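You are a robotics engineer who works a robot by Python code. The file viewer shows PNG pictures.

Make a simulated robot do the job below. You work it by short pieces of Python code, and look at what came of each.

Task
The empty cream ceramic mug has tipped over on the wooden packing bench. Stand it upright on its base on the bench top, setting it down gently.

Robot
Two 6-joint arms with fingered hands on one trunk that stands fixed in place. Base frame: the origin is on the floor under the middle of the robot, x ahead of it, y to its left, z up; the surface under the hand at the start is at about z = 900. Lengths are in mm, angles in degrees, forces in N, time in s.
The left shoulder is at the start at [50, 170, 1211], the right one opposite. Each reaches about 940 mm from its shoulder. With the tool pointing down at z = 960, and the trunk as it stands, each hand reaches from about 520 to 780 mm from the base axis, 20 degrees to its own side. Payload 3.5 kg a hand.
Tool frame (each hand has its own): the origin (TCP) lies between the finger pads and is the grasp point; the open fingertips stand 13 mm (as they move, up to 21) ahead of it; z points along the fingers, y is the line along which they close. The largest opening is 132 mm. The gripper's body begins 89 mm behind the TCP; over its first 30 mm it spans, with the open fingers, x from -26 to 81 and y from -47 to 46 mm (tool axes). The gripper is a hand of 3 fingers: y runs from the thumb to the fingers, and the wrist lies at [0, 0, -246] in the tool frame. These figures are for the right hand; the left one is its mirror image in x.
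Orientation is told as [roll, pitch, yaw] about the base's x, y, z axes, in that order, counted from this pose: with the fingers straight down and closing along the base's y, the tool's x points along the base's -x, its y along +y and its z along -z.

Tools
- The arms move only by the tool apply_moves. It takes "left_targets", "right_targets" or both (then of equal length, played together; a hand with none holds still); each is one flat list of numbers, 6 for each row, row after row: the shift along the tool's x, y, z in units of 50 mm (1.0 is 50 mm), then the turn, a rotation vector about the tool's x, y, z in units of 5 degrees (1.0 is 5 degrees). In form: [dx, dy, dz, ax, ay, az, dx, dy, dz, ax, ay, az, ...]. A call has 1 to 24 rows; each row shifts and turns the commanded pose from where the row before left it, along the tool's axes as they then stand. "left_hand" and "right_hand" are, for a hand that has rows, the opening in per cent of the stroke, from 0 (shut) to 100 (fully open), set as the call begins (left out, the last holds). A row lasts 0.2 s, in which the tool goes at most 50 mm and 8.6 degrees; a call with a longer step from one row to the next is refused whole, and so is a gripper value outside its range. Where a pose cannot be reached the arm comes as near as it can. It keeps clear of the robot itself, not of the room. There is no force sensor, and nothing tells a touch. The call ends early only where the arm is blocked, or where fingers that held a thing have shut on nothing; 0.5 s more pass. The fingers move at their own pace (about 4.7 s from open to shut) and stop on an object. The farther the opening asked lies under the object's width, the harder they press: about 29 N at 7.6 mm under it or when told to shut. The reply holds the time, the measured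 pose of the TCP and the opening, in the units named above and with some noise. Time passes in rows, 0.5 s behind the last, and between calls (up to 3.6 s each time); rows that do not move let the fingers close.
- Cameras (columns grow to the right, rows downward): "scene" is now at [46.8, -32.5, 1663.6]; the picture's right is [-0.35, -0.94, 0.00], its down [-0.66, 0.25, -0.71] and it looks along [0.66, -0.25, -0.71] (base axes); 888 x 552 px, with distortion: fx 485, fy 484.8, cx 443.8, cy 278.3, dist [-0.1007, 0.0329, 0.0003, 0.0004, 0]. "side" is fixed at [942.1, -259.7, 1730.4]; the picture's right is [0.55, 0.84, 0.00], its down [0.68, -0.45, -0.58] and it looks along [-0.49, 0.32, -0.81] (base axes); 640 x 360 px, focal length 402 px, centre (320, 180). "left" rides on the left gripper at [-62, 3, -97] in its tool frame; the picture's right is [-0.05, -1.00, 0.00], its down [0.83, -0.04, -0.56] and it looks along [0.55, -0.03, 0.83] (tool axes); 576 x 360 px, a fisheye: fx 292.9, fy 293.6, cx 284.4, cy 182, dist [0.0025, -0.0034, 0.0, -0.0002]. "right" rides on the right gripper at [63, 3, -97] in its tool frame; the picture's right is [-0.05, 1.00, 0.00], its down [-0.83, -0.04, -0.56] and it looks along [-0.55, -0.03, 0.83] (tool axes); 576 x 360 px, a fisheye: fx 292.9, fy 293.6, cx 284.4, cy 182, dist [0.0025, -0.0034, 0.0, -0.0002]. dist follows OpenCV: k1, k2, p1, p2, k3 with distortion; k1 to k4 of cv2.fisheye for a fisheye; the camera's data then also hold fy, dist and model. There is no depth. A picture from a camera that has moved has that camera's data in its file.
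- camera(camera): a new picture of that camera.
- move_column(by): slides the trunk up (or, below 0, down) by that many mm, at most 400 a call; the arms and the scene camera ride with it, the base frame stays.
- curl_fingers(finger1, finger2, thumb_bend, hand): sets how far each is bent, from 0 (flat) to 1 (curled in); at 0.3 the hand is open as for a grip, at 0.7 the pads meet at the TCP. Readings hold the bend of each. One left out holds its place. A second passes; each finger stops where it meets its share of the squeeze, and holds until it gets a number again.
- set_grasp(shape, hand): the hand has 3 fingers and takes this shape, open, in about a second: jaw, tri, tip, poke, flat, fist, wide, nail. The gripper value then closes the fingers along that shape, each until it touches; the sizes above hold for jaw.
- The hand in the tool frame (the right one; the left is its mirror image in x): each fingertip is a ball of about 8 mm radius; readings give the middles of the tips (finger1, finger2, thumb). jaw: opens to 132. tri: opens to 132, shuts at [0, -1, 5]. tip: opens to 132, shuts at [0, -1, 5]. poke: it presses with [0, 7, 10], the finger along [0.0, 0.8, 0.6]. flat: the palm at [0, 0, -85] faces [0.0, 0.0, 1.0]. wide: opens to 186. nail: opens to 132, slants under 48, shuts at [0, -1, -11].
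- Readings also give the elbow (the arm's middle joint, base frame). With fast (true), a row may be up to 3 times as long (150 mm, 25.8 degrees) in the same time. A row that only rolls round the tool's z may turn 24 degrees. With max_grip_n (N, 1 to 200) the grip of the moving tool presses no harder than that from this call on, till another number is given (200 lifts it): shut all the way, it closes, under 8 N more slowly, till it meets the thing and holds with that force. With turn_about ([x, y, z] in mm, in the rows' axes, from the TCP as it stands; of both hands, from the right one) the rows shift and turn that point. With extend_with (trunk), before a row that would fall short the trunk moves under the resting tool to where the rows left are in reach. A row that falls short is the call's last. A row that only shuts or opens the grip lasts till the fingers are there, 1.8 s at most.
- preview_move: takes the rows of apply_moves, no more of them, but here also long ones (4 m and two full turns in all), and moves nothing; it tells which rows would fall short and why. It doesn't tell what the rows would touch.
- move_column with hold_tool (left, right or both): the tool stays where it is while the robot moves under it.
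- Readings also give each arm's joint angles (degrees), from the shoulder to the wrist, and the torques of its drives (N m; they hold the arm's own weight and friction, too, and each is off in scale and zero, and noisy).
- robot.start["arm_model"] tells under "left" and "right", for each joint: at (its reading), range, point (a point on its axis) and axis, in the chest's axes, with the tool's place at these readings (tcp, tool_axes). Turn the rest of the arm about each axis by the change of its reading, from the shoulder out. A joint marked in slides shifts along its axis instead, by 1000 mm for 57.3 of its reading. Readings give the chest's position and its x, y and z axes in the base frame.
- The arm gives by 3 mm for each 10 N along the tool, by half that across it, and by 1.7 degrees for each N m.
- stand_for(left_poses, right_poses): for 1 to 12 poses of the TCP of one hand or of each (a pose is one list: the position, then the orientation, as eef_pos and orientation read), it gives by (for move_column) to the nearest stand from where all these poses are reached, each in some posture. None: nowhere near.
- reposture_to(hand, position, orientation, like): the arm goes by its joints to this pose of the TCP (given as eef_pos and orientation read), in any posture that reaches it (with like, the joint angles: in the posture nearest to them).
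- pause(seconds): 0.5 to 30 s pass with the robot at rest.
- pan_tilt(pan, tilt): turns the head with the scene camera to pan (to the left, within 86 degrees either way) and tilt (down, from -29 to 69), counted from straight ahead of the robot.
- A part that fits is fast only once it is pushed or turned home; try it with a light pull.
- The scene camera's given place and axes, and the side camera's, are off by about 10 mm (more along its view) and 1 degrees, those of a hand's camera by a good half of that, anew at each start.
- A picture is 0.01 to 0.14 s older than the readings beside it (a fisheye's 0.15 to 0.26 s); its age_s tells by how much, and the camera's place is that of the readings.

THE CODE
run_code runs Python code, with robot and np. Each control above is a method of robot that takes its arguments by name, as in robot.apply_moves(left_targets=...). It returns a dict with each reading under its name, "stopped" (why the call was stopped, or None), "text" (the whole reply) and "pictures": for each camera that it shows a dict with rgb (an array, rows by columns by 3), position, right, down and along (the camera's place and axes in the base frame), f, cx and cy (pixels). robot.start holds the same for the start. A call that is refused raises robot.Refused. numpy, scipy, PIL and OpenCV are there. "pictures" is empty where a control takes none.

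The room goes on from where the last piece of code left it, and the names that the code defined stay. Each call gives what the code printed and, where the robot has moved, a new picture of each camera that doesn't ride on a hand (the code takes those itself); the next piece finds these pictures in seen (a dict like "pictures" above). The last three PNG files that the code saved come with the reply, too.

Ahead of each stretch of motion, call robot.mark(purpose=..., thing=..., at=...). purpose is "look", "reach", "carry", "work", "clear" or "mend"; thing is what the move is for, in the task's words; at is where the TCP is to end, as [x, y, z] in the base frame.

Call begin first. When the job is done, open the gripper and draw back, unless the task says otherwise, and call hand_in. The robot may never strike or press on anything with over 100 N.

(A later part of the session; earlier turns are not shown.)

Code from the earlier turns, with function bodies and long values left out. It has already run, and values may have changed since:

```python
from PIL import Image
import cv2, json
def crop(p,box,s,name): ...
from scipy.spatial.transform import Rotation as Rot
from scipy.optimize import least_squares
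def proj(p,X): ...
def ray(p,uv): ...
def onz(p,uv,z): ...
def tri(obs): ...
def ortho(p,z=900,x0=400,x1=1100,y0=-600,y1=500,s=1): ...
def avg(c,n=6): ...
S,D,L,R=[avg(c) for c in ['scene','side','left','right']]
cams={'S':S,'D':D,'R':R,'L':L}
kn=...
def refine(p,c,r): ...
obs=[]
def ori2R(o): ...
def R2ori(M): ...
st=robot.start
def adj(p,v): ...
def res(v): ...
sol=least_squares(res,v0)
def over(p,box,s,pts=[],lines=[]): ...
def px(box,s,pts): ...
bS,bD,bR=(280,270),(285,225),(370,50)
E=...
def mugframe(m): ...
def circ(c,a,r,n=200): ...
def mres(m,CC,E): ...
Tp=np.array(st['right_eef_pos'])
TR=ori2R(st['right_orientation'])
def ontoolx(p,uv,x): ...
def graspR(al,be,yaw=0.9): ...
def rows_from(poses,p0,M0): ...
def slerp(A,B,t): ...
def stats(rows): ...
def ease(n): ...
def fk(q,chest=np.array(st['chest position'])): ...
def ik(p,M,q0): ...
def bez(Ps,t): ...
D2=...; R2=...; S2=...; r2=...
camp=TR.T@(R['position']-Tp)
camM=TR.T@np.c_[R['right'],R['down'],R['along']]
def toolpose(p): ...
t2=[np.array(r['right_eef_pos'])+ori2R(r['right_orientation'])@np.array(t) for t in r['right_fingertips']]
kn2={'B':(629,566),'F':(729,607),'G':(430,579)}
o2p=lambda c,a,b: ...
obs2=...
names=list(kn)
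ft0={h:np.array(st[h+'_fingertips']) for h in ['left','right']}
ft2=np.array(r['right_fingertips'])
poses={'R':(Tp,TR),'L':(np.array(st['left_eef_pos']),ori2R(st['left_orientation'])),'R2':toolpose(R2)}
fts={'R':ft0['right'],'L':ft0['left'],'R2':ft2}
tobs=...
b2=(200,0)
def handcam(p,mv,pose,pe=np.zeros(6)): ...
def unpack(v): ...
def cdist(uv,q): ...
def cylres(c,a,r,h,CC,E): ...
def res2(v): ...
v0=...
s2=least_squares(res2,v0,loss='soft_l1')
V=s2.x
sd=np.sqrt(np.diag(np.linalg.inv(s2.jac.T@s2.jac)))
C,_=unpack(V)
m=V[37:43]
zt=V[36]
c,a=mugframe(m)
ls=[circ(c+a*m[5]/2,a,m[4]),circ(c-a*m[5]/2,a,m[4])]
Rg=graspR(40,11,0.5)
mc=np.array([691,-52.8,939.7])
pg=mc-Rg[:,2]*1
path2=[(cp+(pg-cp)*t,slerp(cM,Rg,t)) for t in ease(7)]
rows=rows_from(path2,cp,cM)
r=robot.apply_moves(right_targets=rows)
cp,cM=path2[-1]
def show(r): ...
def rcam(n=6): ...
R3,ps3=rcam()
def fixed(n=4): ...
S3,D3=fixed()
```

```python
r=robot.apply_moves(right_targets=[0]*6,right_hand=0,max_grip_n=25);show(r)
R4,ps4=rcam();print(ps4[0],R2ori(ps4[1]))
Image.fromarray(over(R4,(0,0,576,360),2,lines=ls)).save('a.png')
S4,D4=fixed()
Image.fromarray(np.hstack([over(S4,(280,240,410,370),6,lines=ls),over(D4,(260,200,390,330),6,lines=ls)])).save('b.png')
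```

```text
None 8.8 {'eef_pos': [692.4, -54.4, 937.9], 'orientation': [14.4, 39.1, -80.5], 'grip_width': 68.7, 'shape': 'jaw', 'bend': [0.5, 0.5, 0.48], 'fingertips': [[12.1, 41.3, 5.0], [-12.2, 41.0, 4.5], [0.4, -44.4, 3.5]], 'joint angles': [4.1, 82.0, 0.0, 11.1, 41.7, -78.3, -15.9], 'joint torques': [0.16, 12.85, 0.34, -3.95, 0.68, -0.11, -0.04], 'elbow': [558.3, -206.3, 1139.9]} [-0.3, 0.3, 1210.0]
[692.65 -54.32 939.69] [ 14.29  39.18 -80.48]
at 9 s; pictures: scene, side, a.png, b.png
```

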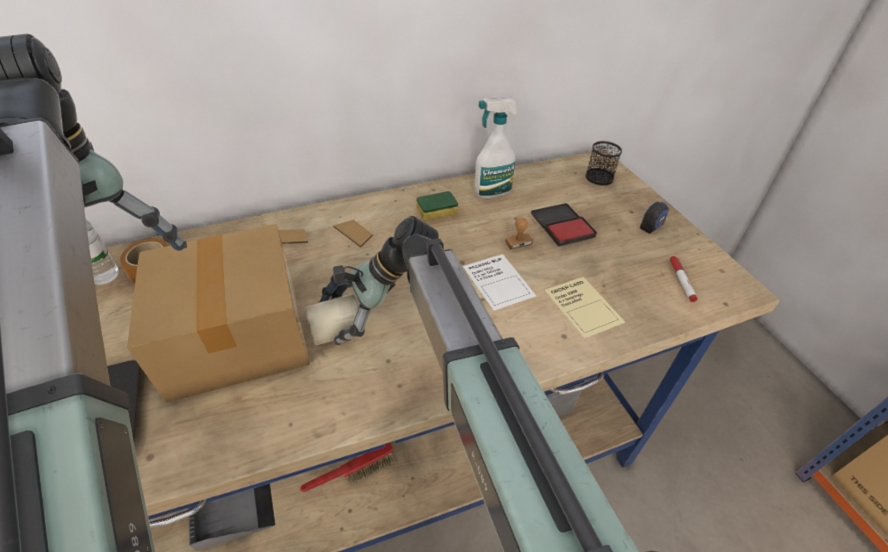

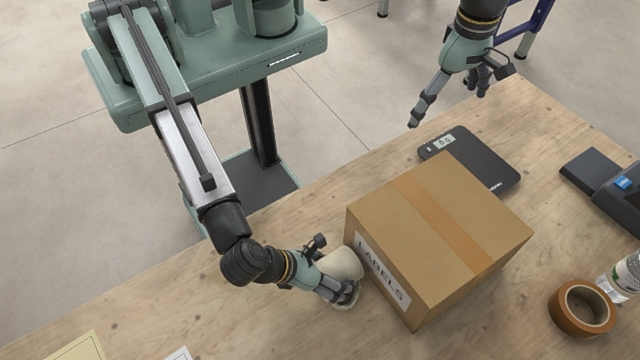

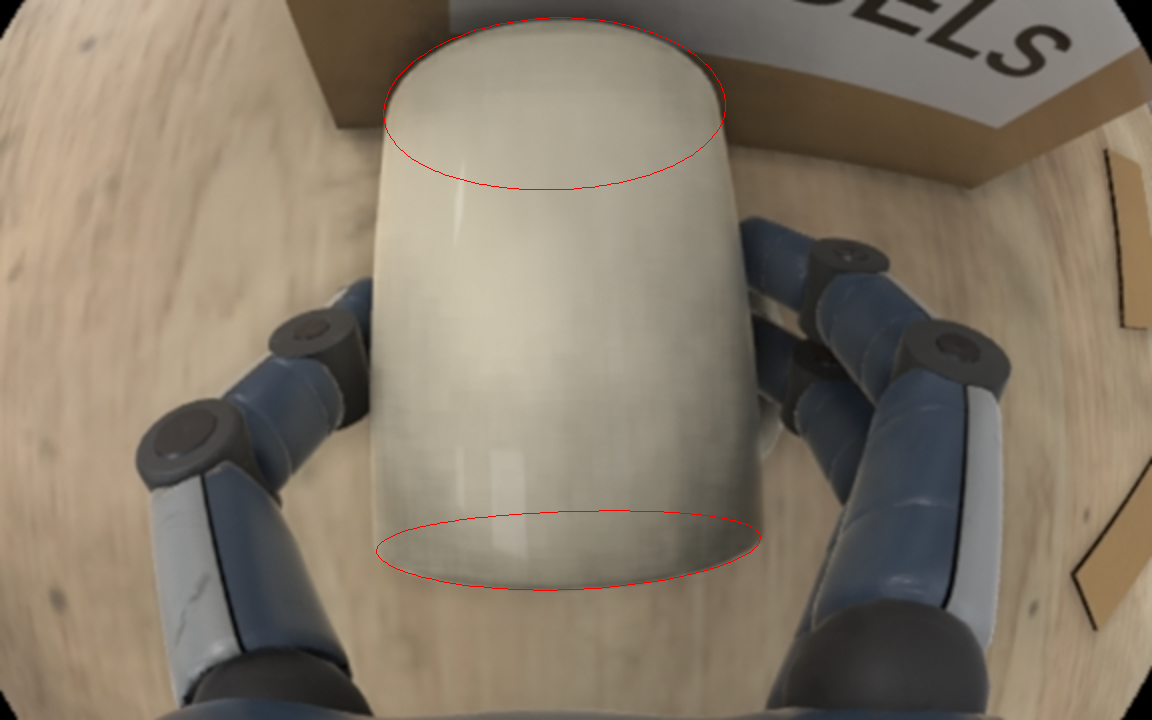

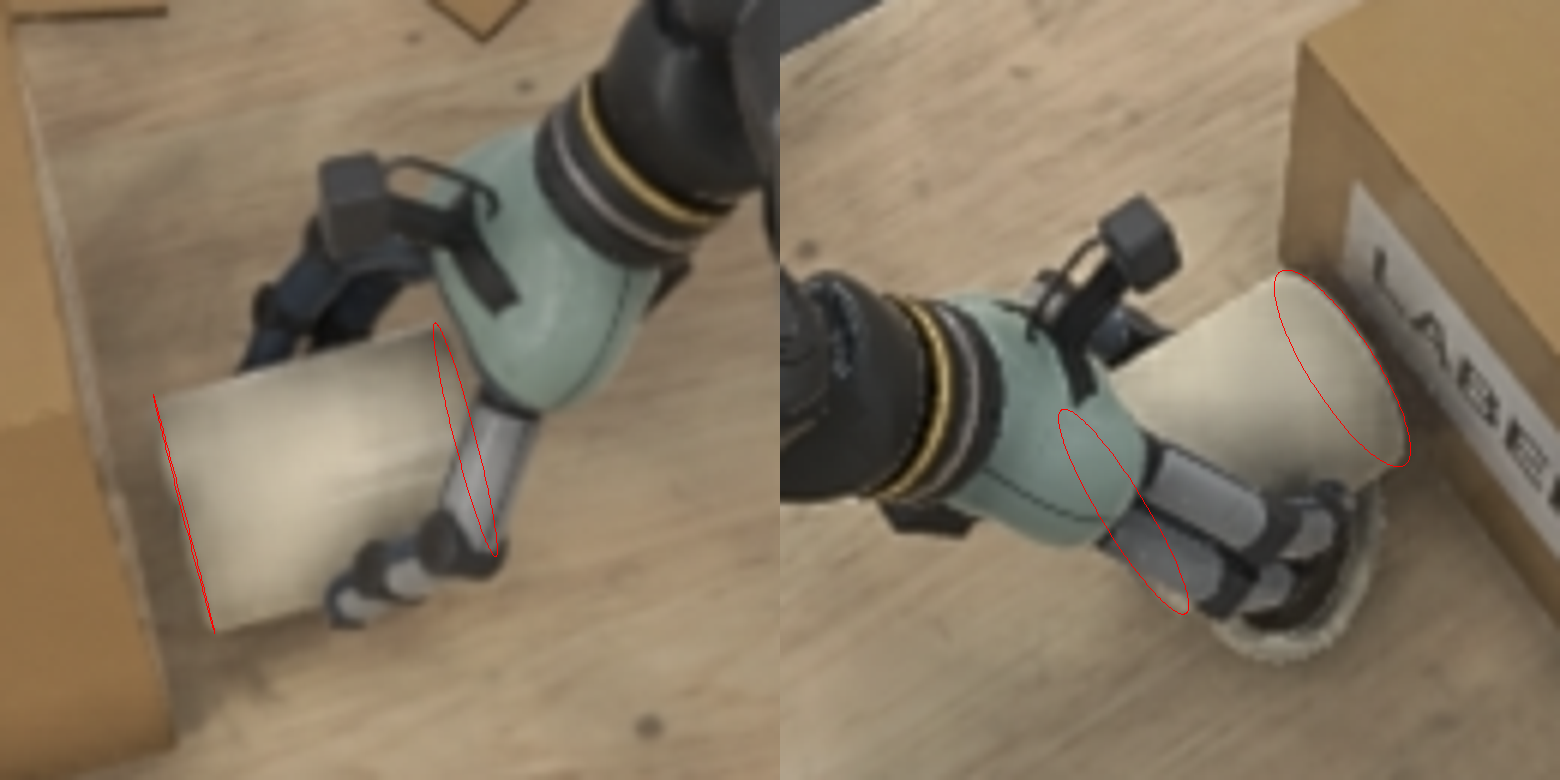

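```python
c,a=mugframe(m)
mt=ps4[1].T@(c+[-0.7,0,0]-ps4[0]);at=ps4[1].T@a;print(mt,at)
pf=np.array([665,-195,948.])
robot.mark(purpose='carry',thing='cream ceramic mug',at=[float(x) for x in pf])
p1=cp+[0,-22,35]
path=[(bez([cp,cp+[0,-4,18],p1],t),cM) for t in ease(5)]
r=robot.apply_moves(right_targets=rows_from(path,cp,cM));cp,cM=path[-1];show(r)
def mlines(ps,mt,at):
    c=ps[0]+ps[1]@mt;a=ps[1]@at;return [circ(c+a*m[5]/2,a,m[4]),circ(c-a*m[5]/2,a,m[4])]
R5,ps5=rcam();print(ps5[0],R2ori(ps5[1]));l5=mlines(ps5,mt,at)
Image.fromarray(over(R5,(0,0,576,360),2,lines=l5)).save('a.png')
S5,D5=fixed()
Image.fromarray(np.hstack([over(S5,(280,220,410,350),6,lines=l5),over(D5,(260,200,390,330),6,lines=l5)])).save('b.png')
```

```text
[ 0.15 -1.94 -0.12] [-0.77  0.   -0.64]
None 10.3 {'eef_pos': [693.3, -75.3, 975.5], 'orientation': [14.4, 39.0, -80.5], 'grip_width': 68.7, 'shape': 'jaw', 'bend': [0.5, 0.5, 0.48], 'fingertips': [[12.1, 41.3, 5.0], [-12.2, 41.0, 4.5], [0.4, -44.4, 3.5]], 'joint angles': [6.0, 85.4, 0.0, 11.0, 41.3, -82.1, -15.0], 'joint torques': [-0.14, 14.92, 0.63, -2.15, 1.02, -0.23, -0.08], 'elbow': [556.1, -224.1, 1165.8]} [-0.1, 0.2, 1210.0]
[692.5  -76.6  976.95] [ 14.28  38.99 -80.49]
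at 10 s; pictures: scene, side, a.png, b.png
```

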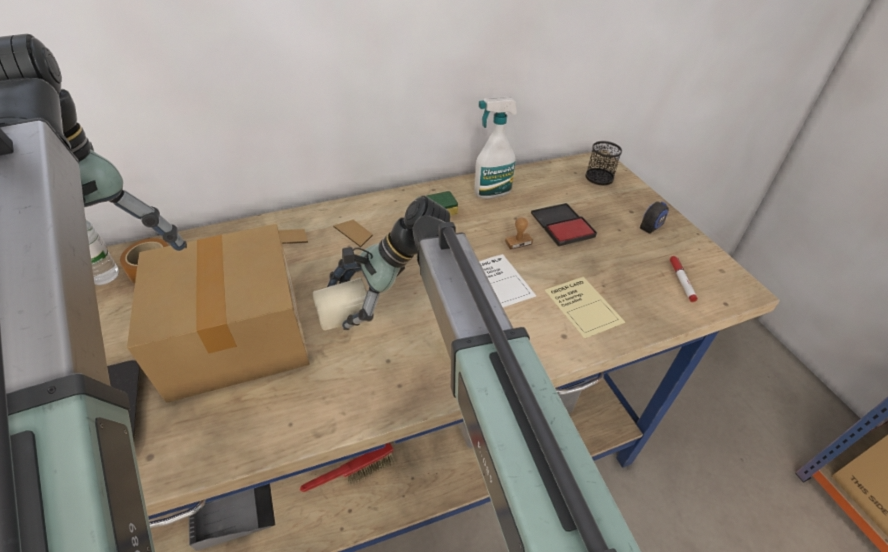

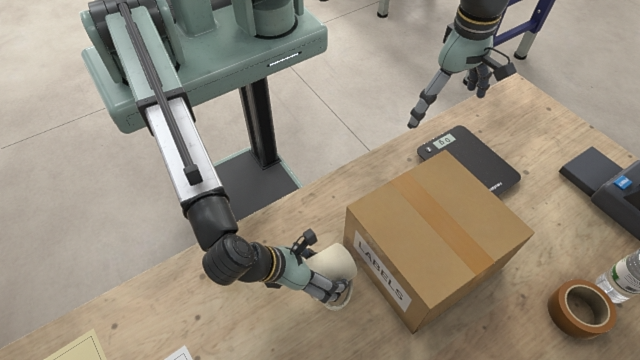

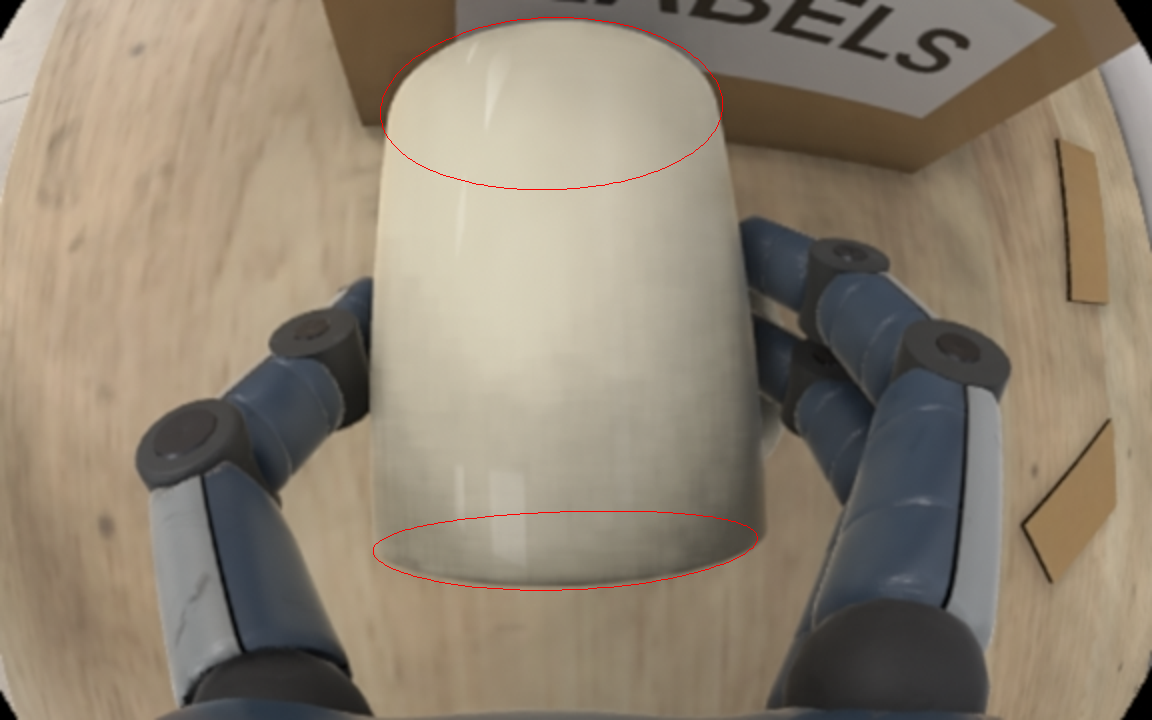

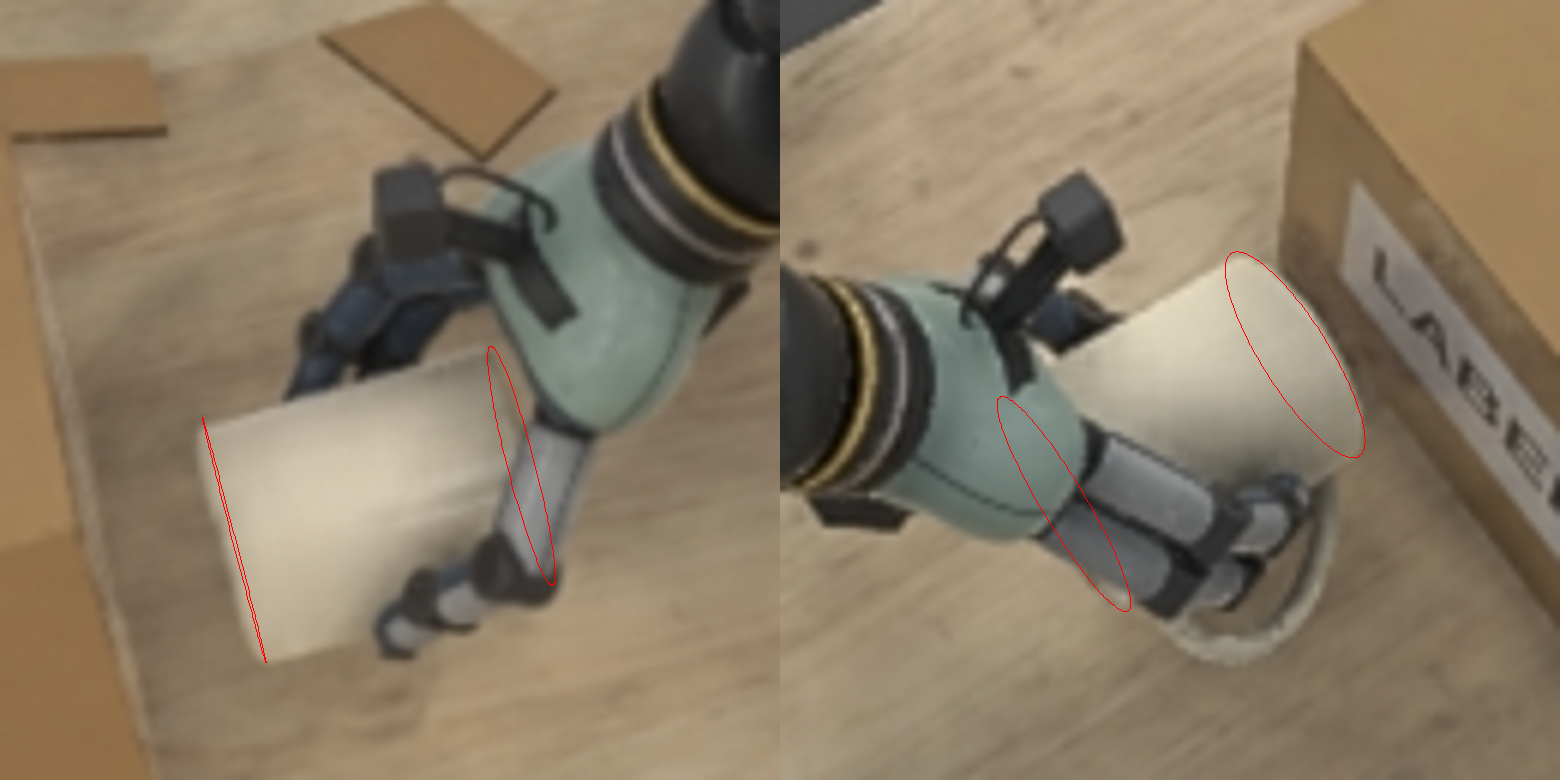

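```python
Rf=ori2R([0,-50,-62]);print(Rf@at)
ph=pf+[0,0,17]
path=[]
for t in ease(18):
    s=1-(1-t)**1.35
    p=cp+(ph-cp)*s;p[2]=bez([[cp[2]],[1000],[1000],[ph[2]]],t)[0]
    path.append((p,slerp(cM,Rf,t)))
rows=rows_from(path,cp,cM);print(stats(rows))
lo,hi=np.array([628,8,900]),np.array([872,275,1062])
bd=lambda X:np.linalg.norm(np.maximum(0,np.maximum(lo-X,X-hi)))
cl=[(min(bd(p+M@[0,0,-d]) for d in range(60,300,10)),bd(p+M@[81,0,-100]),(p+M@[81,0,-89])[2],min(l[:,2].min() for l in mlines((p,M),mt,at))) for p,M in path]
print(np.min(cl,0))
pv=robot.preview_move(right_targets=rows)['text'];print(pv)
if pv.startswith('every row') and np.min(cl,0)[0]>75 and np.min(cl,0)[1]>50:
    r=robot.apply_moves(right_targets=rows);cp,cM=path[-1];show(r)
    R6,ps6=rcam();print(ps6[0],R2ori(ps6[1]));l6=mlines(ps6,mt,at)
    Image.fromarray(over(R6,(0,0,576,360),2,lines=l6)).save('a.png')
    S6,D6=fixed()
    def around(p,X,w=65): u=proj(p,X)[0].astype(int);return (u[0]-w,u[1]-w,u[0]+w,u[1]+w)
    Image.fromarray(np.hstack([over(S6,around(S6,cp),6,lines=l6),over(D6,around(D6,cp),6,lines=l6)])).save('b.png')
```

```text
[0. 0. 1.]
(18, array([ 3.7,  7.3, 10.6, 10.2,  9.8,  9.4,  9. ,  8.6,  8.3,  8. ,  7.7,
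        7.5,  7.3,  7.1,  7.1,  7. ,  4.6,  2.2]), array([1.9, 3.8, 5.7, 5.7, 5.7, 5.7, 5.7, 5.7, 5.7, 5.7, 5.7, 5.7, 5.7,
       5.7, 5.7, 5.7, 3.8, 1.9]))
[ 81.51  74.71 960.16 918.78]
every row is in reach
right fingertips at the last pose, as now bent (base frame): [[701.0, -172.0, 953.0], [708.0, -186.0, 971.0], [628.0, -218.0, 962.0]]
None 14.3 {'eef_pos': [665.5, -195.7, 965.7], 'orientation': [0.2, -50.0, -62.3], 'grip_width': 68.7, 'shape': 'jaw', 'bend': [0.5, 0.5, 0.48], 'fingertips': [[12.1, 41.3, 5.0], [-12.2, 41.0, 4.5], [0.4, -44.4, 3.5]], 'joint angles': [-15.0, 81.0, 0.0, 7.6, -50.9, -74.5, -1.1], 'joint torques': [-0.82, 12.9, 0.75, -4.1, -1.19, -0.15, 0.05], 'elbow': [481.2, -57.7, 1139.7]} [-0.2, 0.4, 1210.0]
[ 666.38 -195.35  966.83] [  0.05 -49.93 -62.44]
at 14 s; pictures: scene, side, a.png, b.png
```

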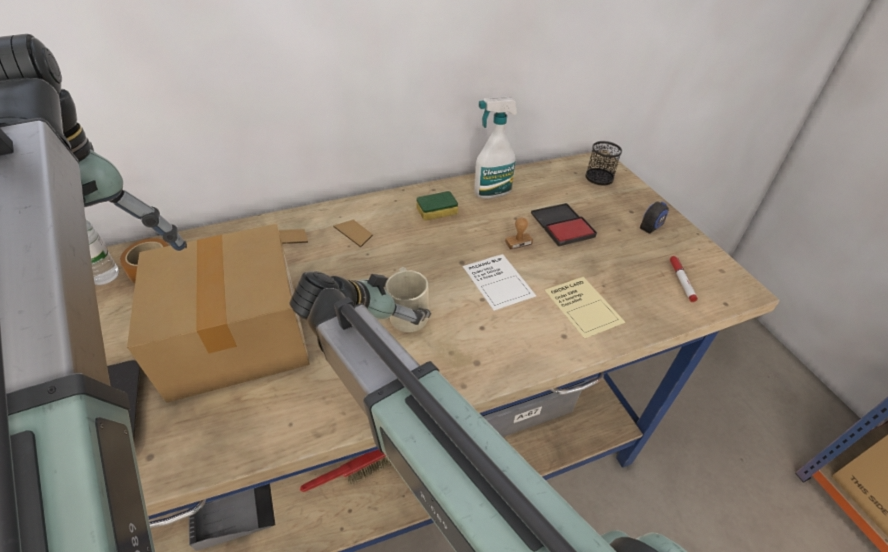

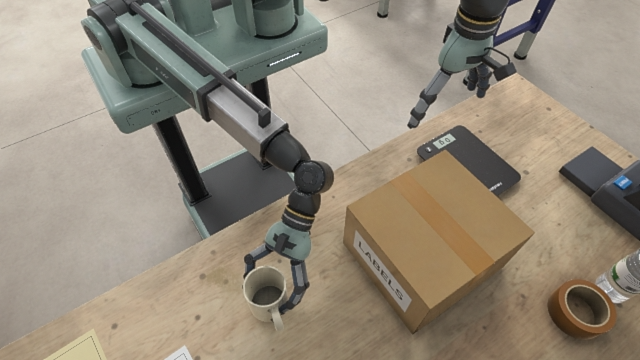

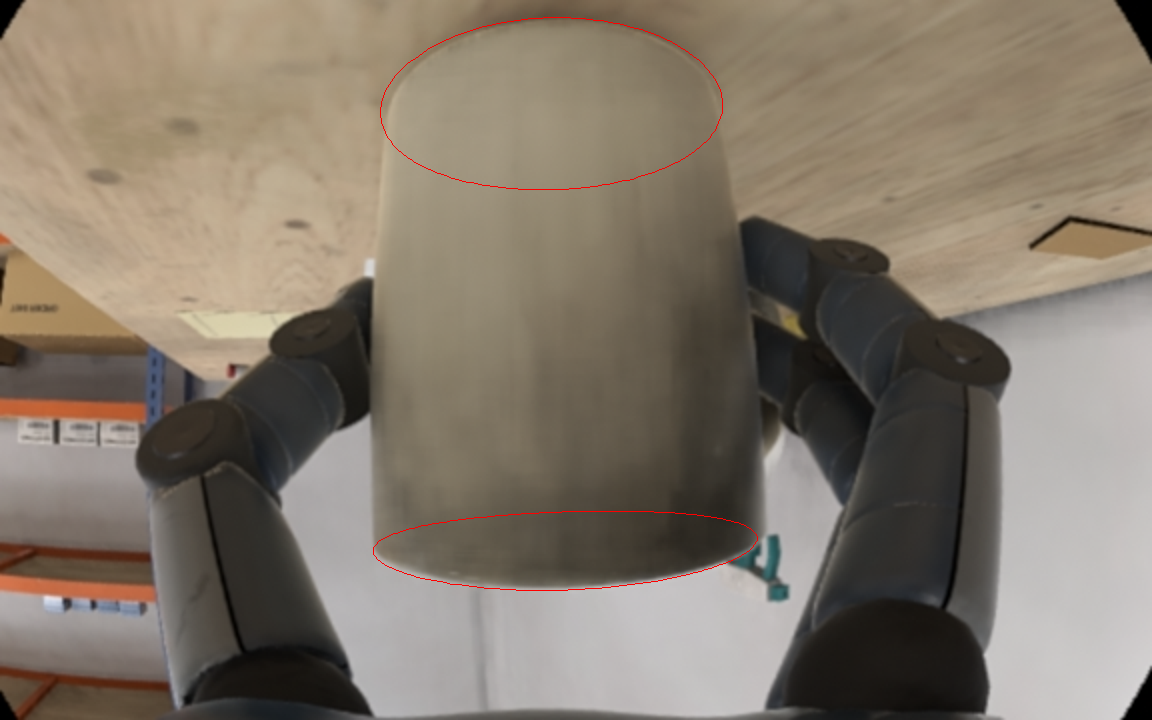

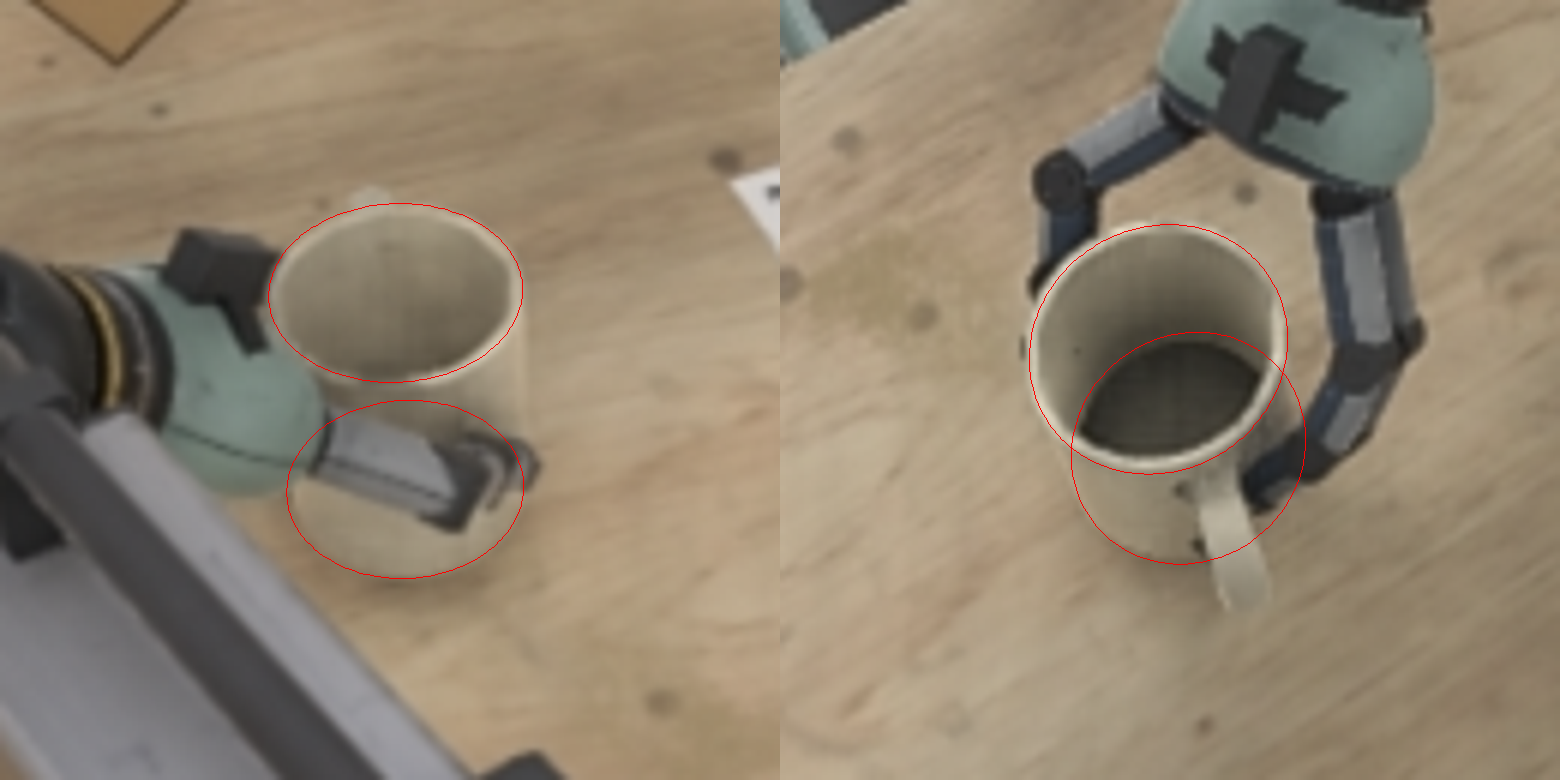

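```python
pts=V[45:].reshape(-1,2)
def dark(p,uv,w=7,h=4):
    g=p['rgb'].astype(float).mean(2);d=cv2.GaussianBlur(g,(0,0),7)-cv2.GaussianBlur(g,(0,0),1)
    c,r=int(round(uv[0])),int(round(uv[1]));W=d[r-h:r+h+1,c-w:c+w+1];W=np.maximum(W-W.max()*.4,0)
    yy,xx=np.mgrid[-h:h+1,-w:w+1];return np.array([c+(W*xx).sum()/W.sum(),r+(W*yy).sum()/W.sum()])
ko={'C':(91,63),'E':(52,88),'I':(148,112),'J':(94,149),'N':(444,99),'M':(518,103)}
def camfix(p,ko):
    ob={k:dark(p,uv,9 if k in 'CE' else 6,5 if k in 'CE' else 3) for k,uv in ko.items()}
    f=lambda v:np.r_[np.ravel([(proj(adj(p,v),[*pts[names.index(k)],zt])[0]-uv)/0.7 for k,uv in ob.items()]),v[:3]/3,v[3:]/0.4]
    s=least_squares(f,np.zeros(6));return s.x,s.fun,ob
print(camfix(R6,ko),R6['position'],l6[1][:,2].mean())
```

```text
(array([-3.21, -1.46,  1.37,  0.7 , -0.01, -0.04]), array([-0.34,  0.61, -0.4 ,  0.12,  0.45, -0.38,  0.3 , -0.92,  0.15,
       -0.27, -0.24,  0.35, -1.07, -0.49,  0.46,  1.75, -0.03, -0.1 ]), {'C': array([91.84, 63.04]), 'E': array([50.83, 88.08]), 'I': array([147.76, 111.8 ]), 'J': array([ 94.13, 149.24]), 'N': array([444.24,  99.37]), 'M': array([517.77, 102.66])}) [614.1  -85.54 989.51] 920.6826904381004
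at 14 s; pictures: none, as the robot has not moved
```

```python
def down(steps):
    global cp,r
    path=[(cp-np.array([0,0,d]),cM) for d in np.cumsum(steps)]
    r=robot.apply_moves(right_targets=rows_from(path,cp,cM));cp=path[-1][0];print(cp);show(r)
down([2.5,4,3.5,2.5,2,1.3,1,0.7])
R7,ps7=rcam();print(ps7[0],R2ori(ps7[1]));l7=mlines(ps7,mt,at)
fx6=camfix(R6,ko)[0]
def kfix(p): return camfix(p,{k:proj(adj(p,fx6),[*pts[names.index(k)],zt])[0] for k in ko})
fx=kfix(R7);print(fx[0],fx[2],R7['position'][2]+fx[0][2]-zt)
Image.fromarray(over(R7,(0,0,576,360),2,lines=l7)).save('a.png')
Image.fromarray(np.vstack([over(R6,(160,0,400,80),6),over(R7,(160,0,400,80),6)])).save('b.png')
```

```text
[ 665.  -195.   947.5]
None 16.1 {'eef_pos': [666.7, -195.4, 950.4], 'orientation': [0.3, -50.0, -62.7], 'grip_width': 68.7, 'shape': 'jaw', 'bend': [0.5, 0.5, 0.48], 'fingertips': [[12.1, 41.3, 5.0], [-12.2, 41.0, 4.5], [0.4, -44.4, 3.5]], 'joint angles': [-15.0, 79.4, 0.0, 7.8, -51.3, -73.5, 0.4], 'joint torques': [-1.44, 10.04, 0.35, -5.12, -0.29, -0.11, -0.07], 'elbow': [482.0, -54.2, 1126.0]} [-0.5, 0.3, 1210.1]
[ 665.46 -194.75  950.13] [  0.19 -49.88 -62.57]
[-0.54 -1.69  1.83  0.23  0.04 -0.25] {'C': array([85.05, 85.9 ]), 'E': array([ 45.11, 107.33]), 'I': array([146.26, 128.02]), 'J': array([ 94.13, 159.12]), 'N': array([447.67, 115.55]), 'M': array([521.38, 117.88])} 73.2784686002185
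at 16 s; pictures: scene, side, a.png, b.png
```

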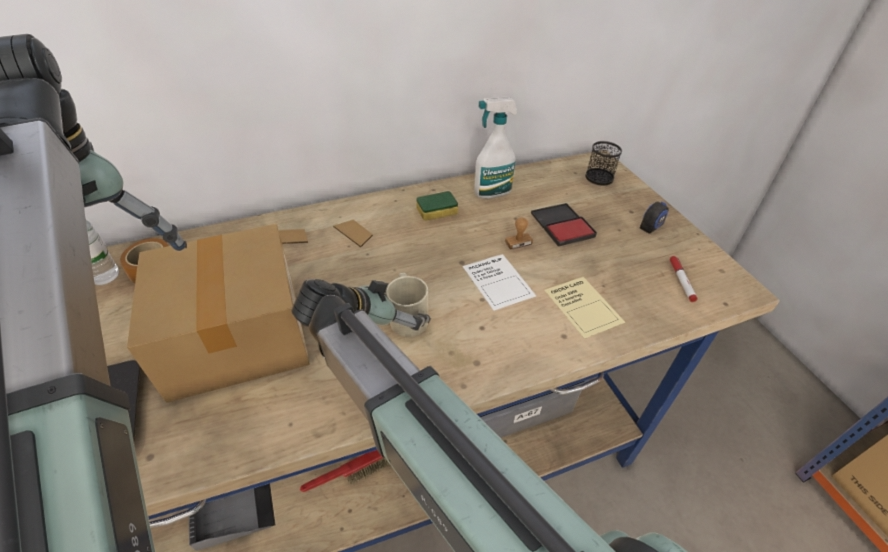

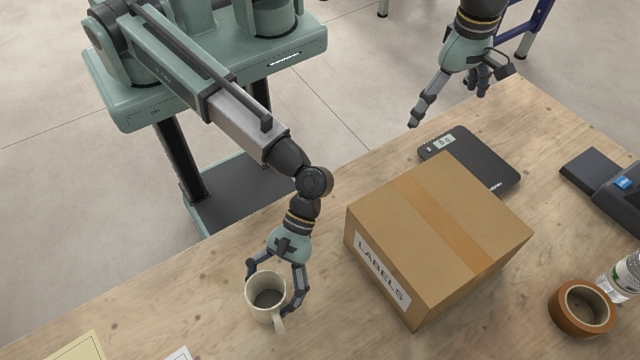

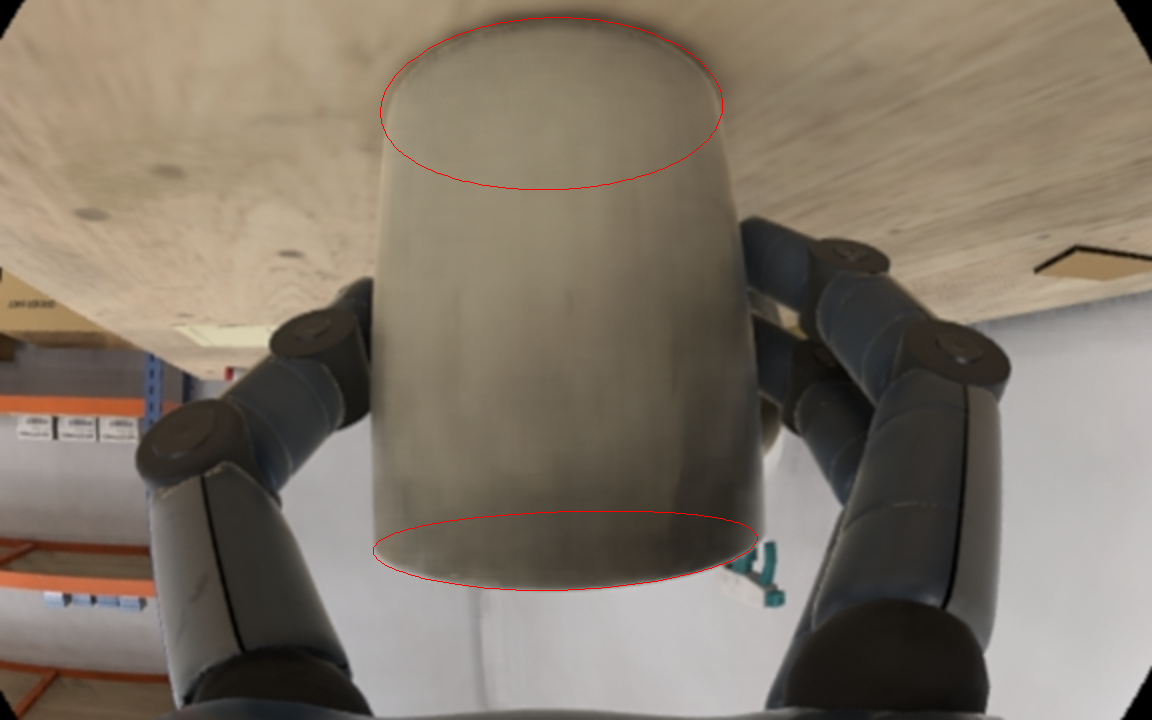

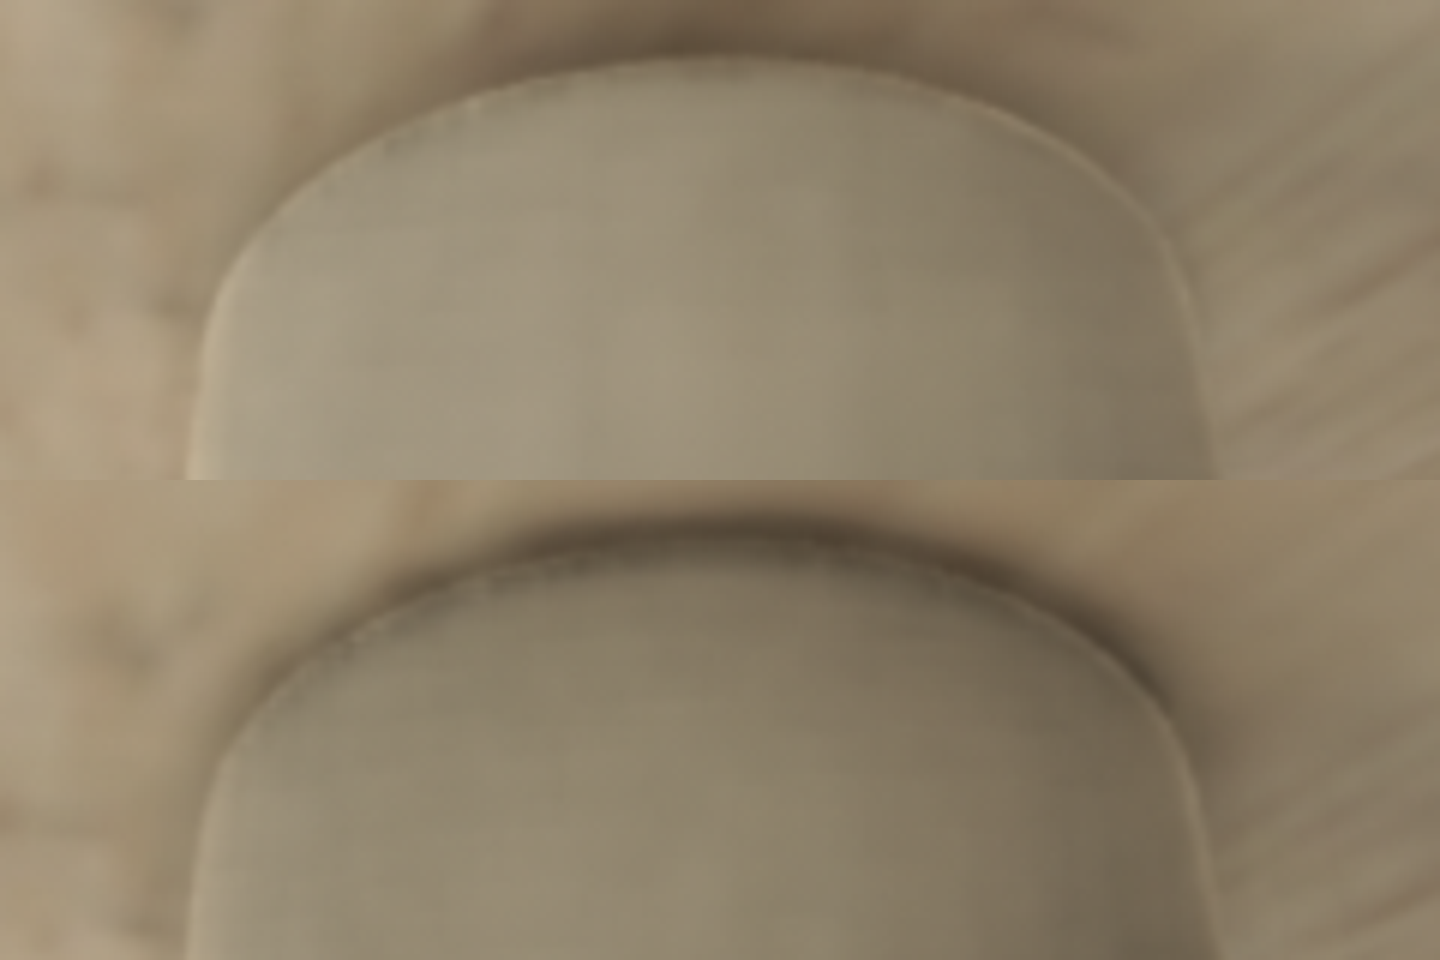

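```python
pe_=np.array([622,-135,1075.])
robot.mark(purpose='clear',thing='cream ceramic mug',at=[float(x) for x in pe_])
r=robot.apply_moves(right_targets=[0]*6,right_hand=92);show(r)
R8,ps8=rcam();print(ps8[0],R2ori(ps8[1]))
Image.fromarray(over(R8,(0,0,576,360),2,lines=l7)).save('a.png')
S8,D8=fixed()
Image.fromarray(np.hstack([over(S8,around(S8,cp),6,lines=l7),over(D8,around(D8,cp),6,lines=l7)])).save('b.png')
```

```text
None 17.7 {'eef_pos': [665.0, -195.2, 947.2], 'orientation': [0.2, -50.0, -62.5], 'grip_width': 120.6, 'shape': 'jaw', 'bend': [0.33, 0.33, 0.34], 'fingertips': [[12.2, 68.8, 4.6], [-12.0, 68.7, 5.0], [0.6, -70.9, 3.4]], 'joint angles': [-15.1, 79.3, 0.0, 7.8, -51.3, -73.4, 0.4], 'joint torques': [-0.29, 11.19, 0.51, -4.75, -0.64, -0.15, 0.01], 'elbow': [482.3, -52.1, 1123.7]} [-0.5, 0.4, 1210.0]
[ 664.77 -193.79  948.94] [  0.14 -49.88 -62.47]
at 18 s; pictures: scene, side, a.png, b.png
```

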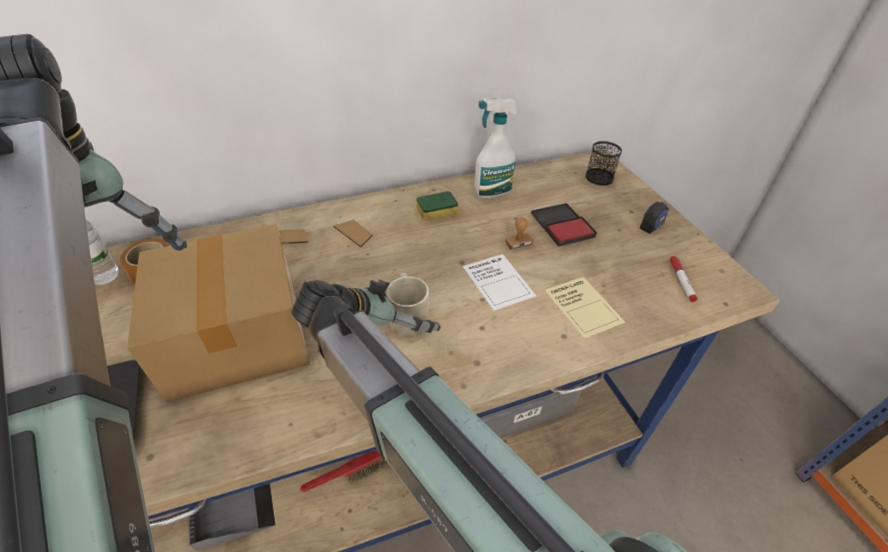

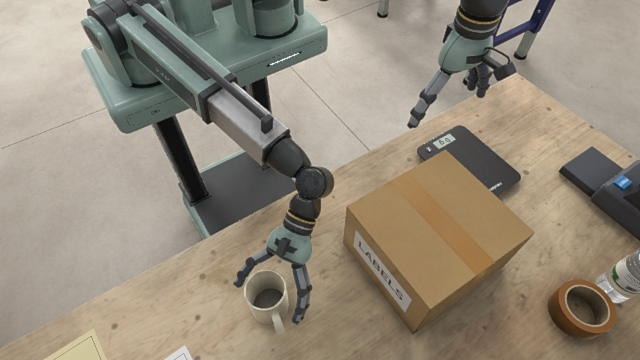

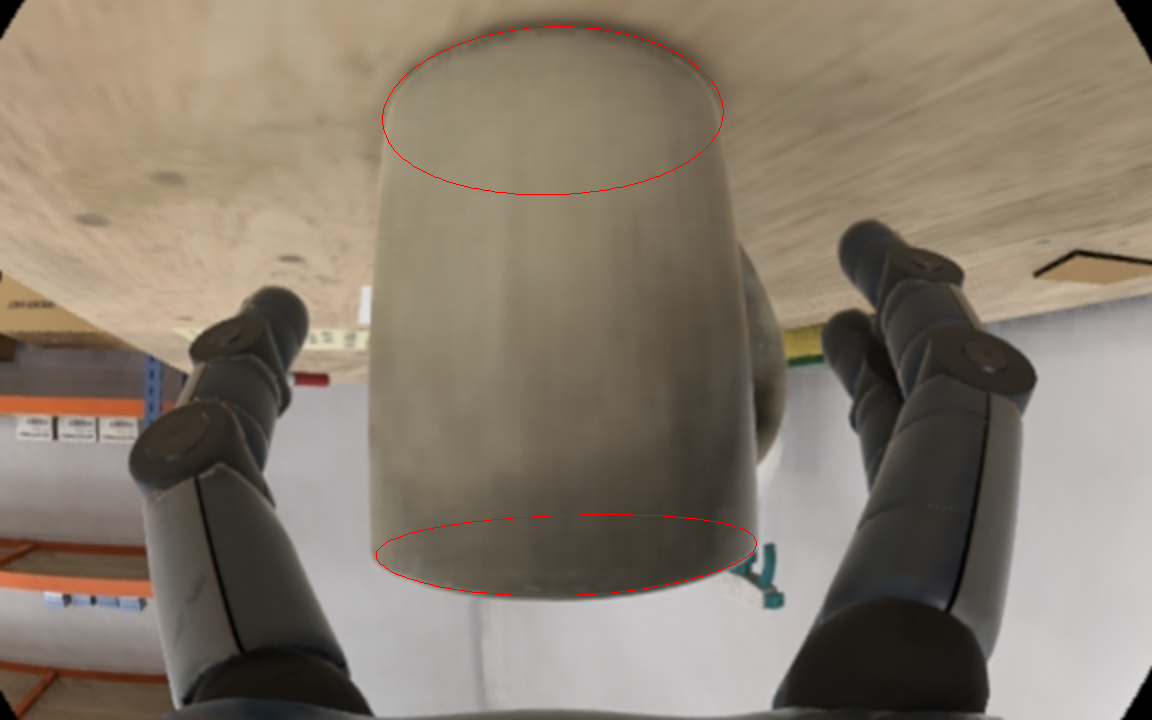

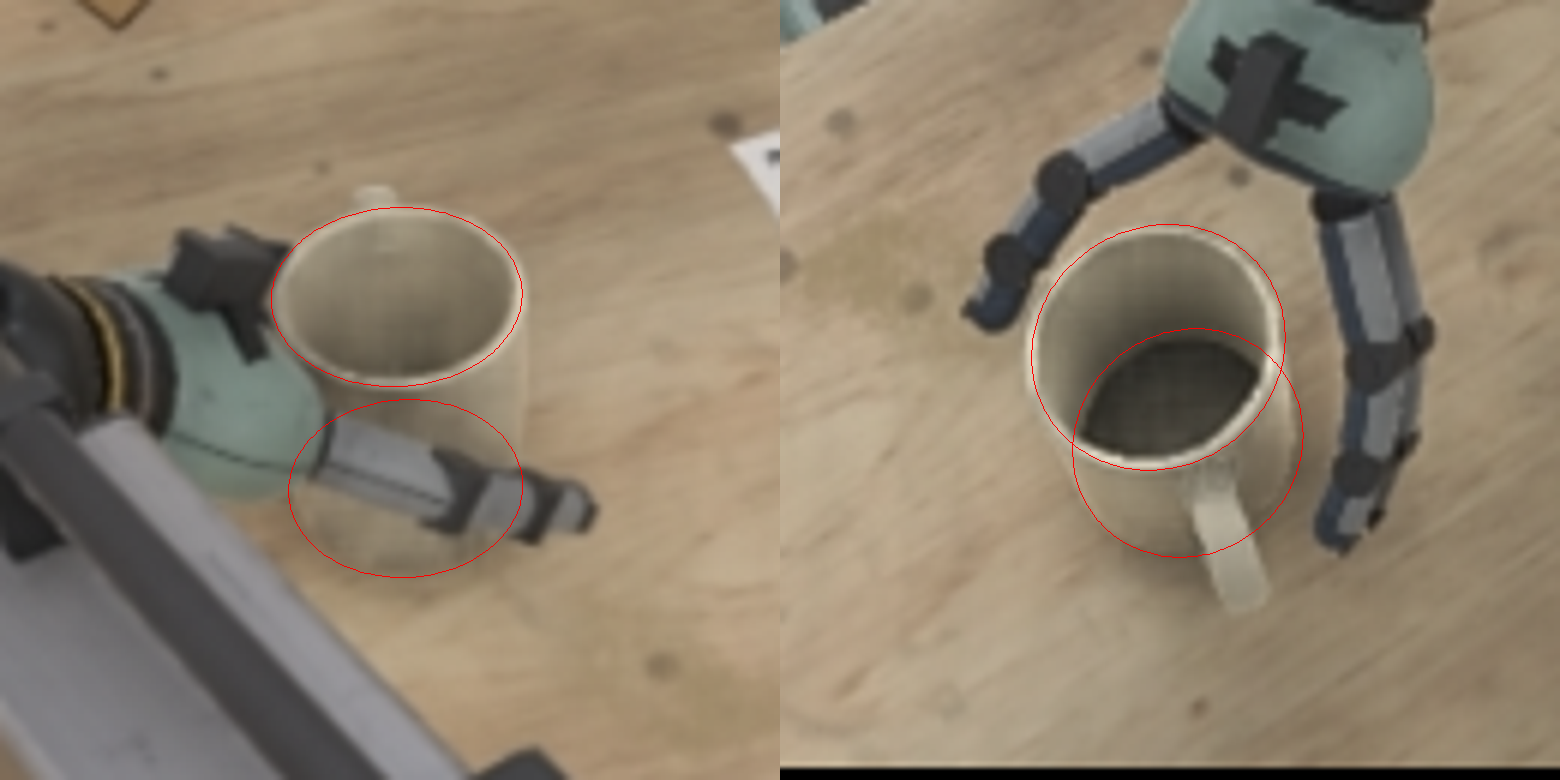

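```python
pe_=np.array([622,-135,1100.])
path=[(bez([cp,cp-cM[:,2]*45+[0,0,25],pe_],t),cM) for t in ease(9)]
rows=rows_from(path,cp,cM)
cl=np.min([(min(bd(p+M@[0,0,-d]) for d in range(60,300,10)),bd(p+M@[81,0,-100]),bd(p+M@[63,0,-125])) for p,M in path],0);print(cl)
pv=robot.preview_move(right_targets=rows)['text'];print(pv)
if cl[1:].min()<45:
    pe_=np.array([612,-155,1105.])
    path=[(bez([cp,cp-cM[:,2]*40+[0,0,45],pe_],t),cM) for t in ease(9)]
    rows=rows_from(path,cp,cM)
    cl=np.min([(min(bd(p+M@[0,0,-d]) for d in range(60,300,10)),bd(p+M@[81,0,-100]),bd(p+M@[63,0,-125])) for p,M in path],0);print(cl)
    pv=robot.preview_move(right_targets=rows)['text'];print(pv)
mcen=l7[0].mean(0)
def md(X): return np.hypot(max(0,np.linalg.norm((X-mcen)[:2])-40),max(0,X[2]-mcen[2]))-8
fc=min(md(p+M@np.array(f)) for p,M in path for f in r['right_fingertips']);print(fc)
if pv.startswith('every row') and cl[1:].min()>35 and fc>10:
    robot.mark(purpose='clear',thing='cream ceramic mug',at=[float(x) for x in pe_])
    r=robot.apply_moves(right_targets=rows,right_hand=100);cp,cM=path[-1];show(r)
    S9,D9=fixed()
    Image.fromarray(np.hstack([over(S9,around(S9,pf),6,lines=l7),over(D9,around(D9,pf),6,lines=l7)])).save('b.png')
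```

```text
[74.66 69.63 68.68]
every row is in reach
right fingertips at the last pose, as now bent (base frame): [[682.0, -99.0, 1088.0], [690.0, -112.0, 1106.0], [563.0, -170.0, 1097.0]]
21.576578426121245
None 20.0 {'eef_pos': [621.6, -137.0, 1099.8], 'orientation': [0.2, -50.0, -62.5], 'grip_width': 131.5, 'shape': 'jaw', 'bend': [0.3, 0.3, 0.3], 'fingertips': [[13.6, 74.8, 5.0], [-12.5, 74.0, 5.6], [-0.6, -75.2, 3.3]], 'joint angles': [-22.5, 95.2, 0.0, 6.1, -49.7, -89.3, -7.2], 'joint torques': [-0.56, 11.23, 0.7, 1.99, -0.75, -0.17, 0.01], 'elbow': [440.8, -9.4, 1249.1]} [-0.6, 0.5, 1210.0]
at 20 s; pictures: scene, side, b.png
```

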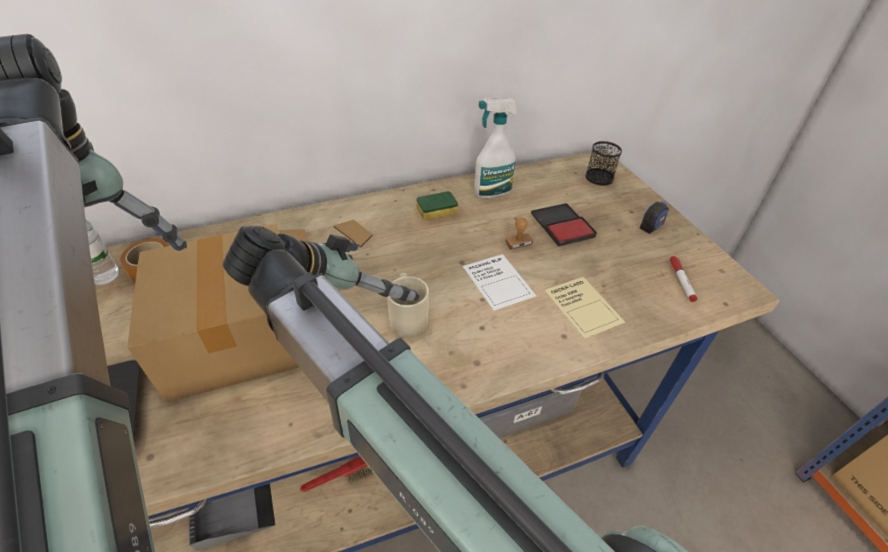

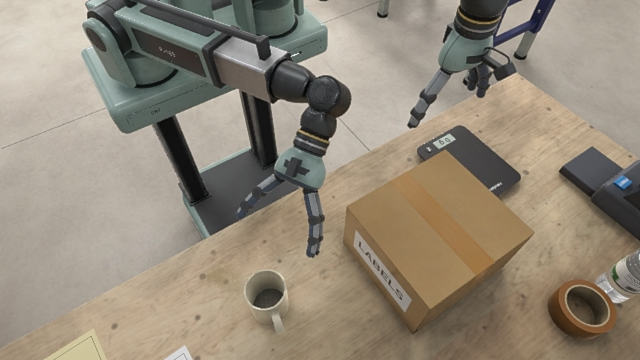

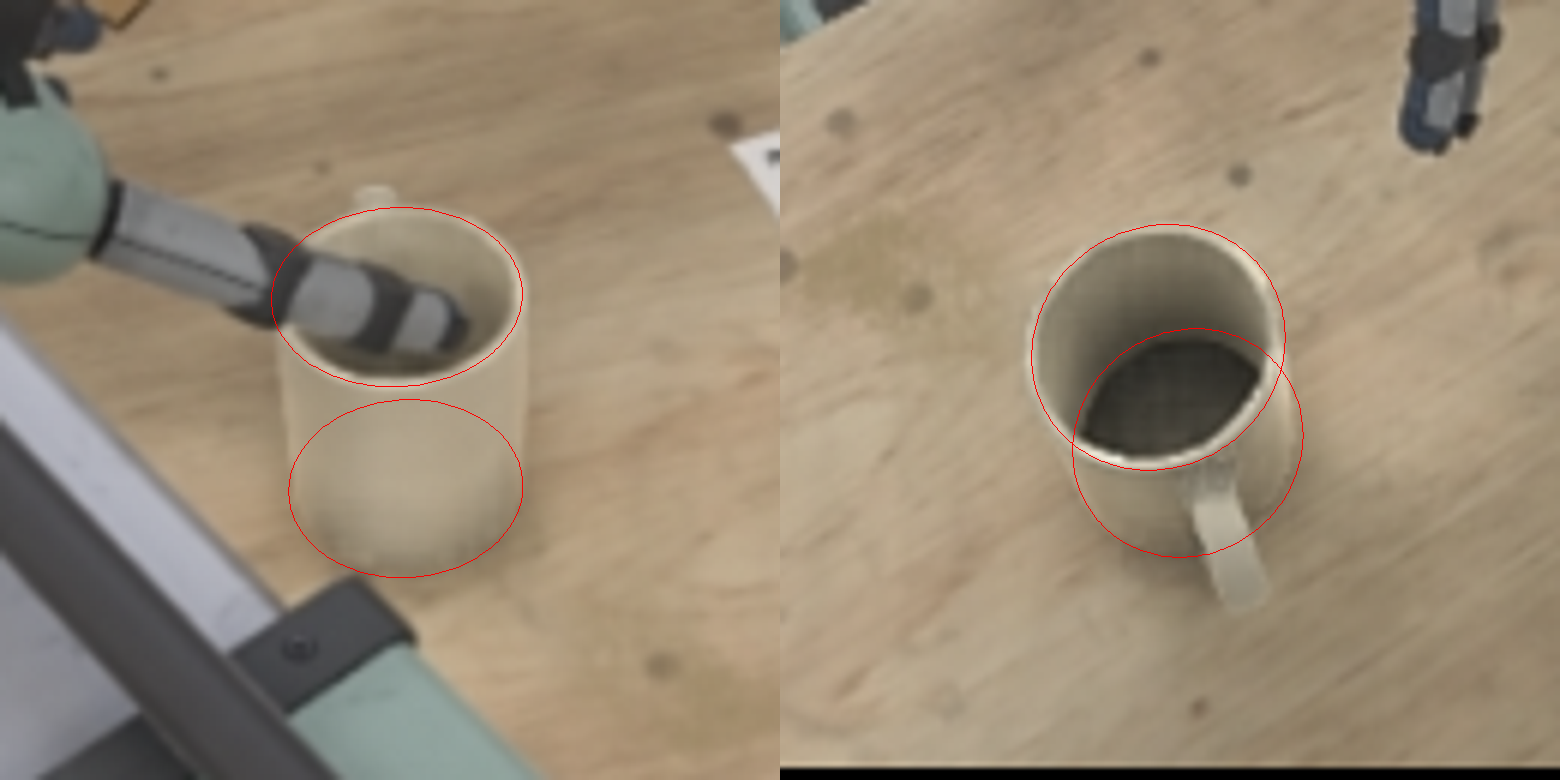

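Request:
hand_in()

```text
Handed in.
```

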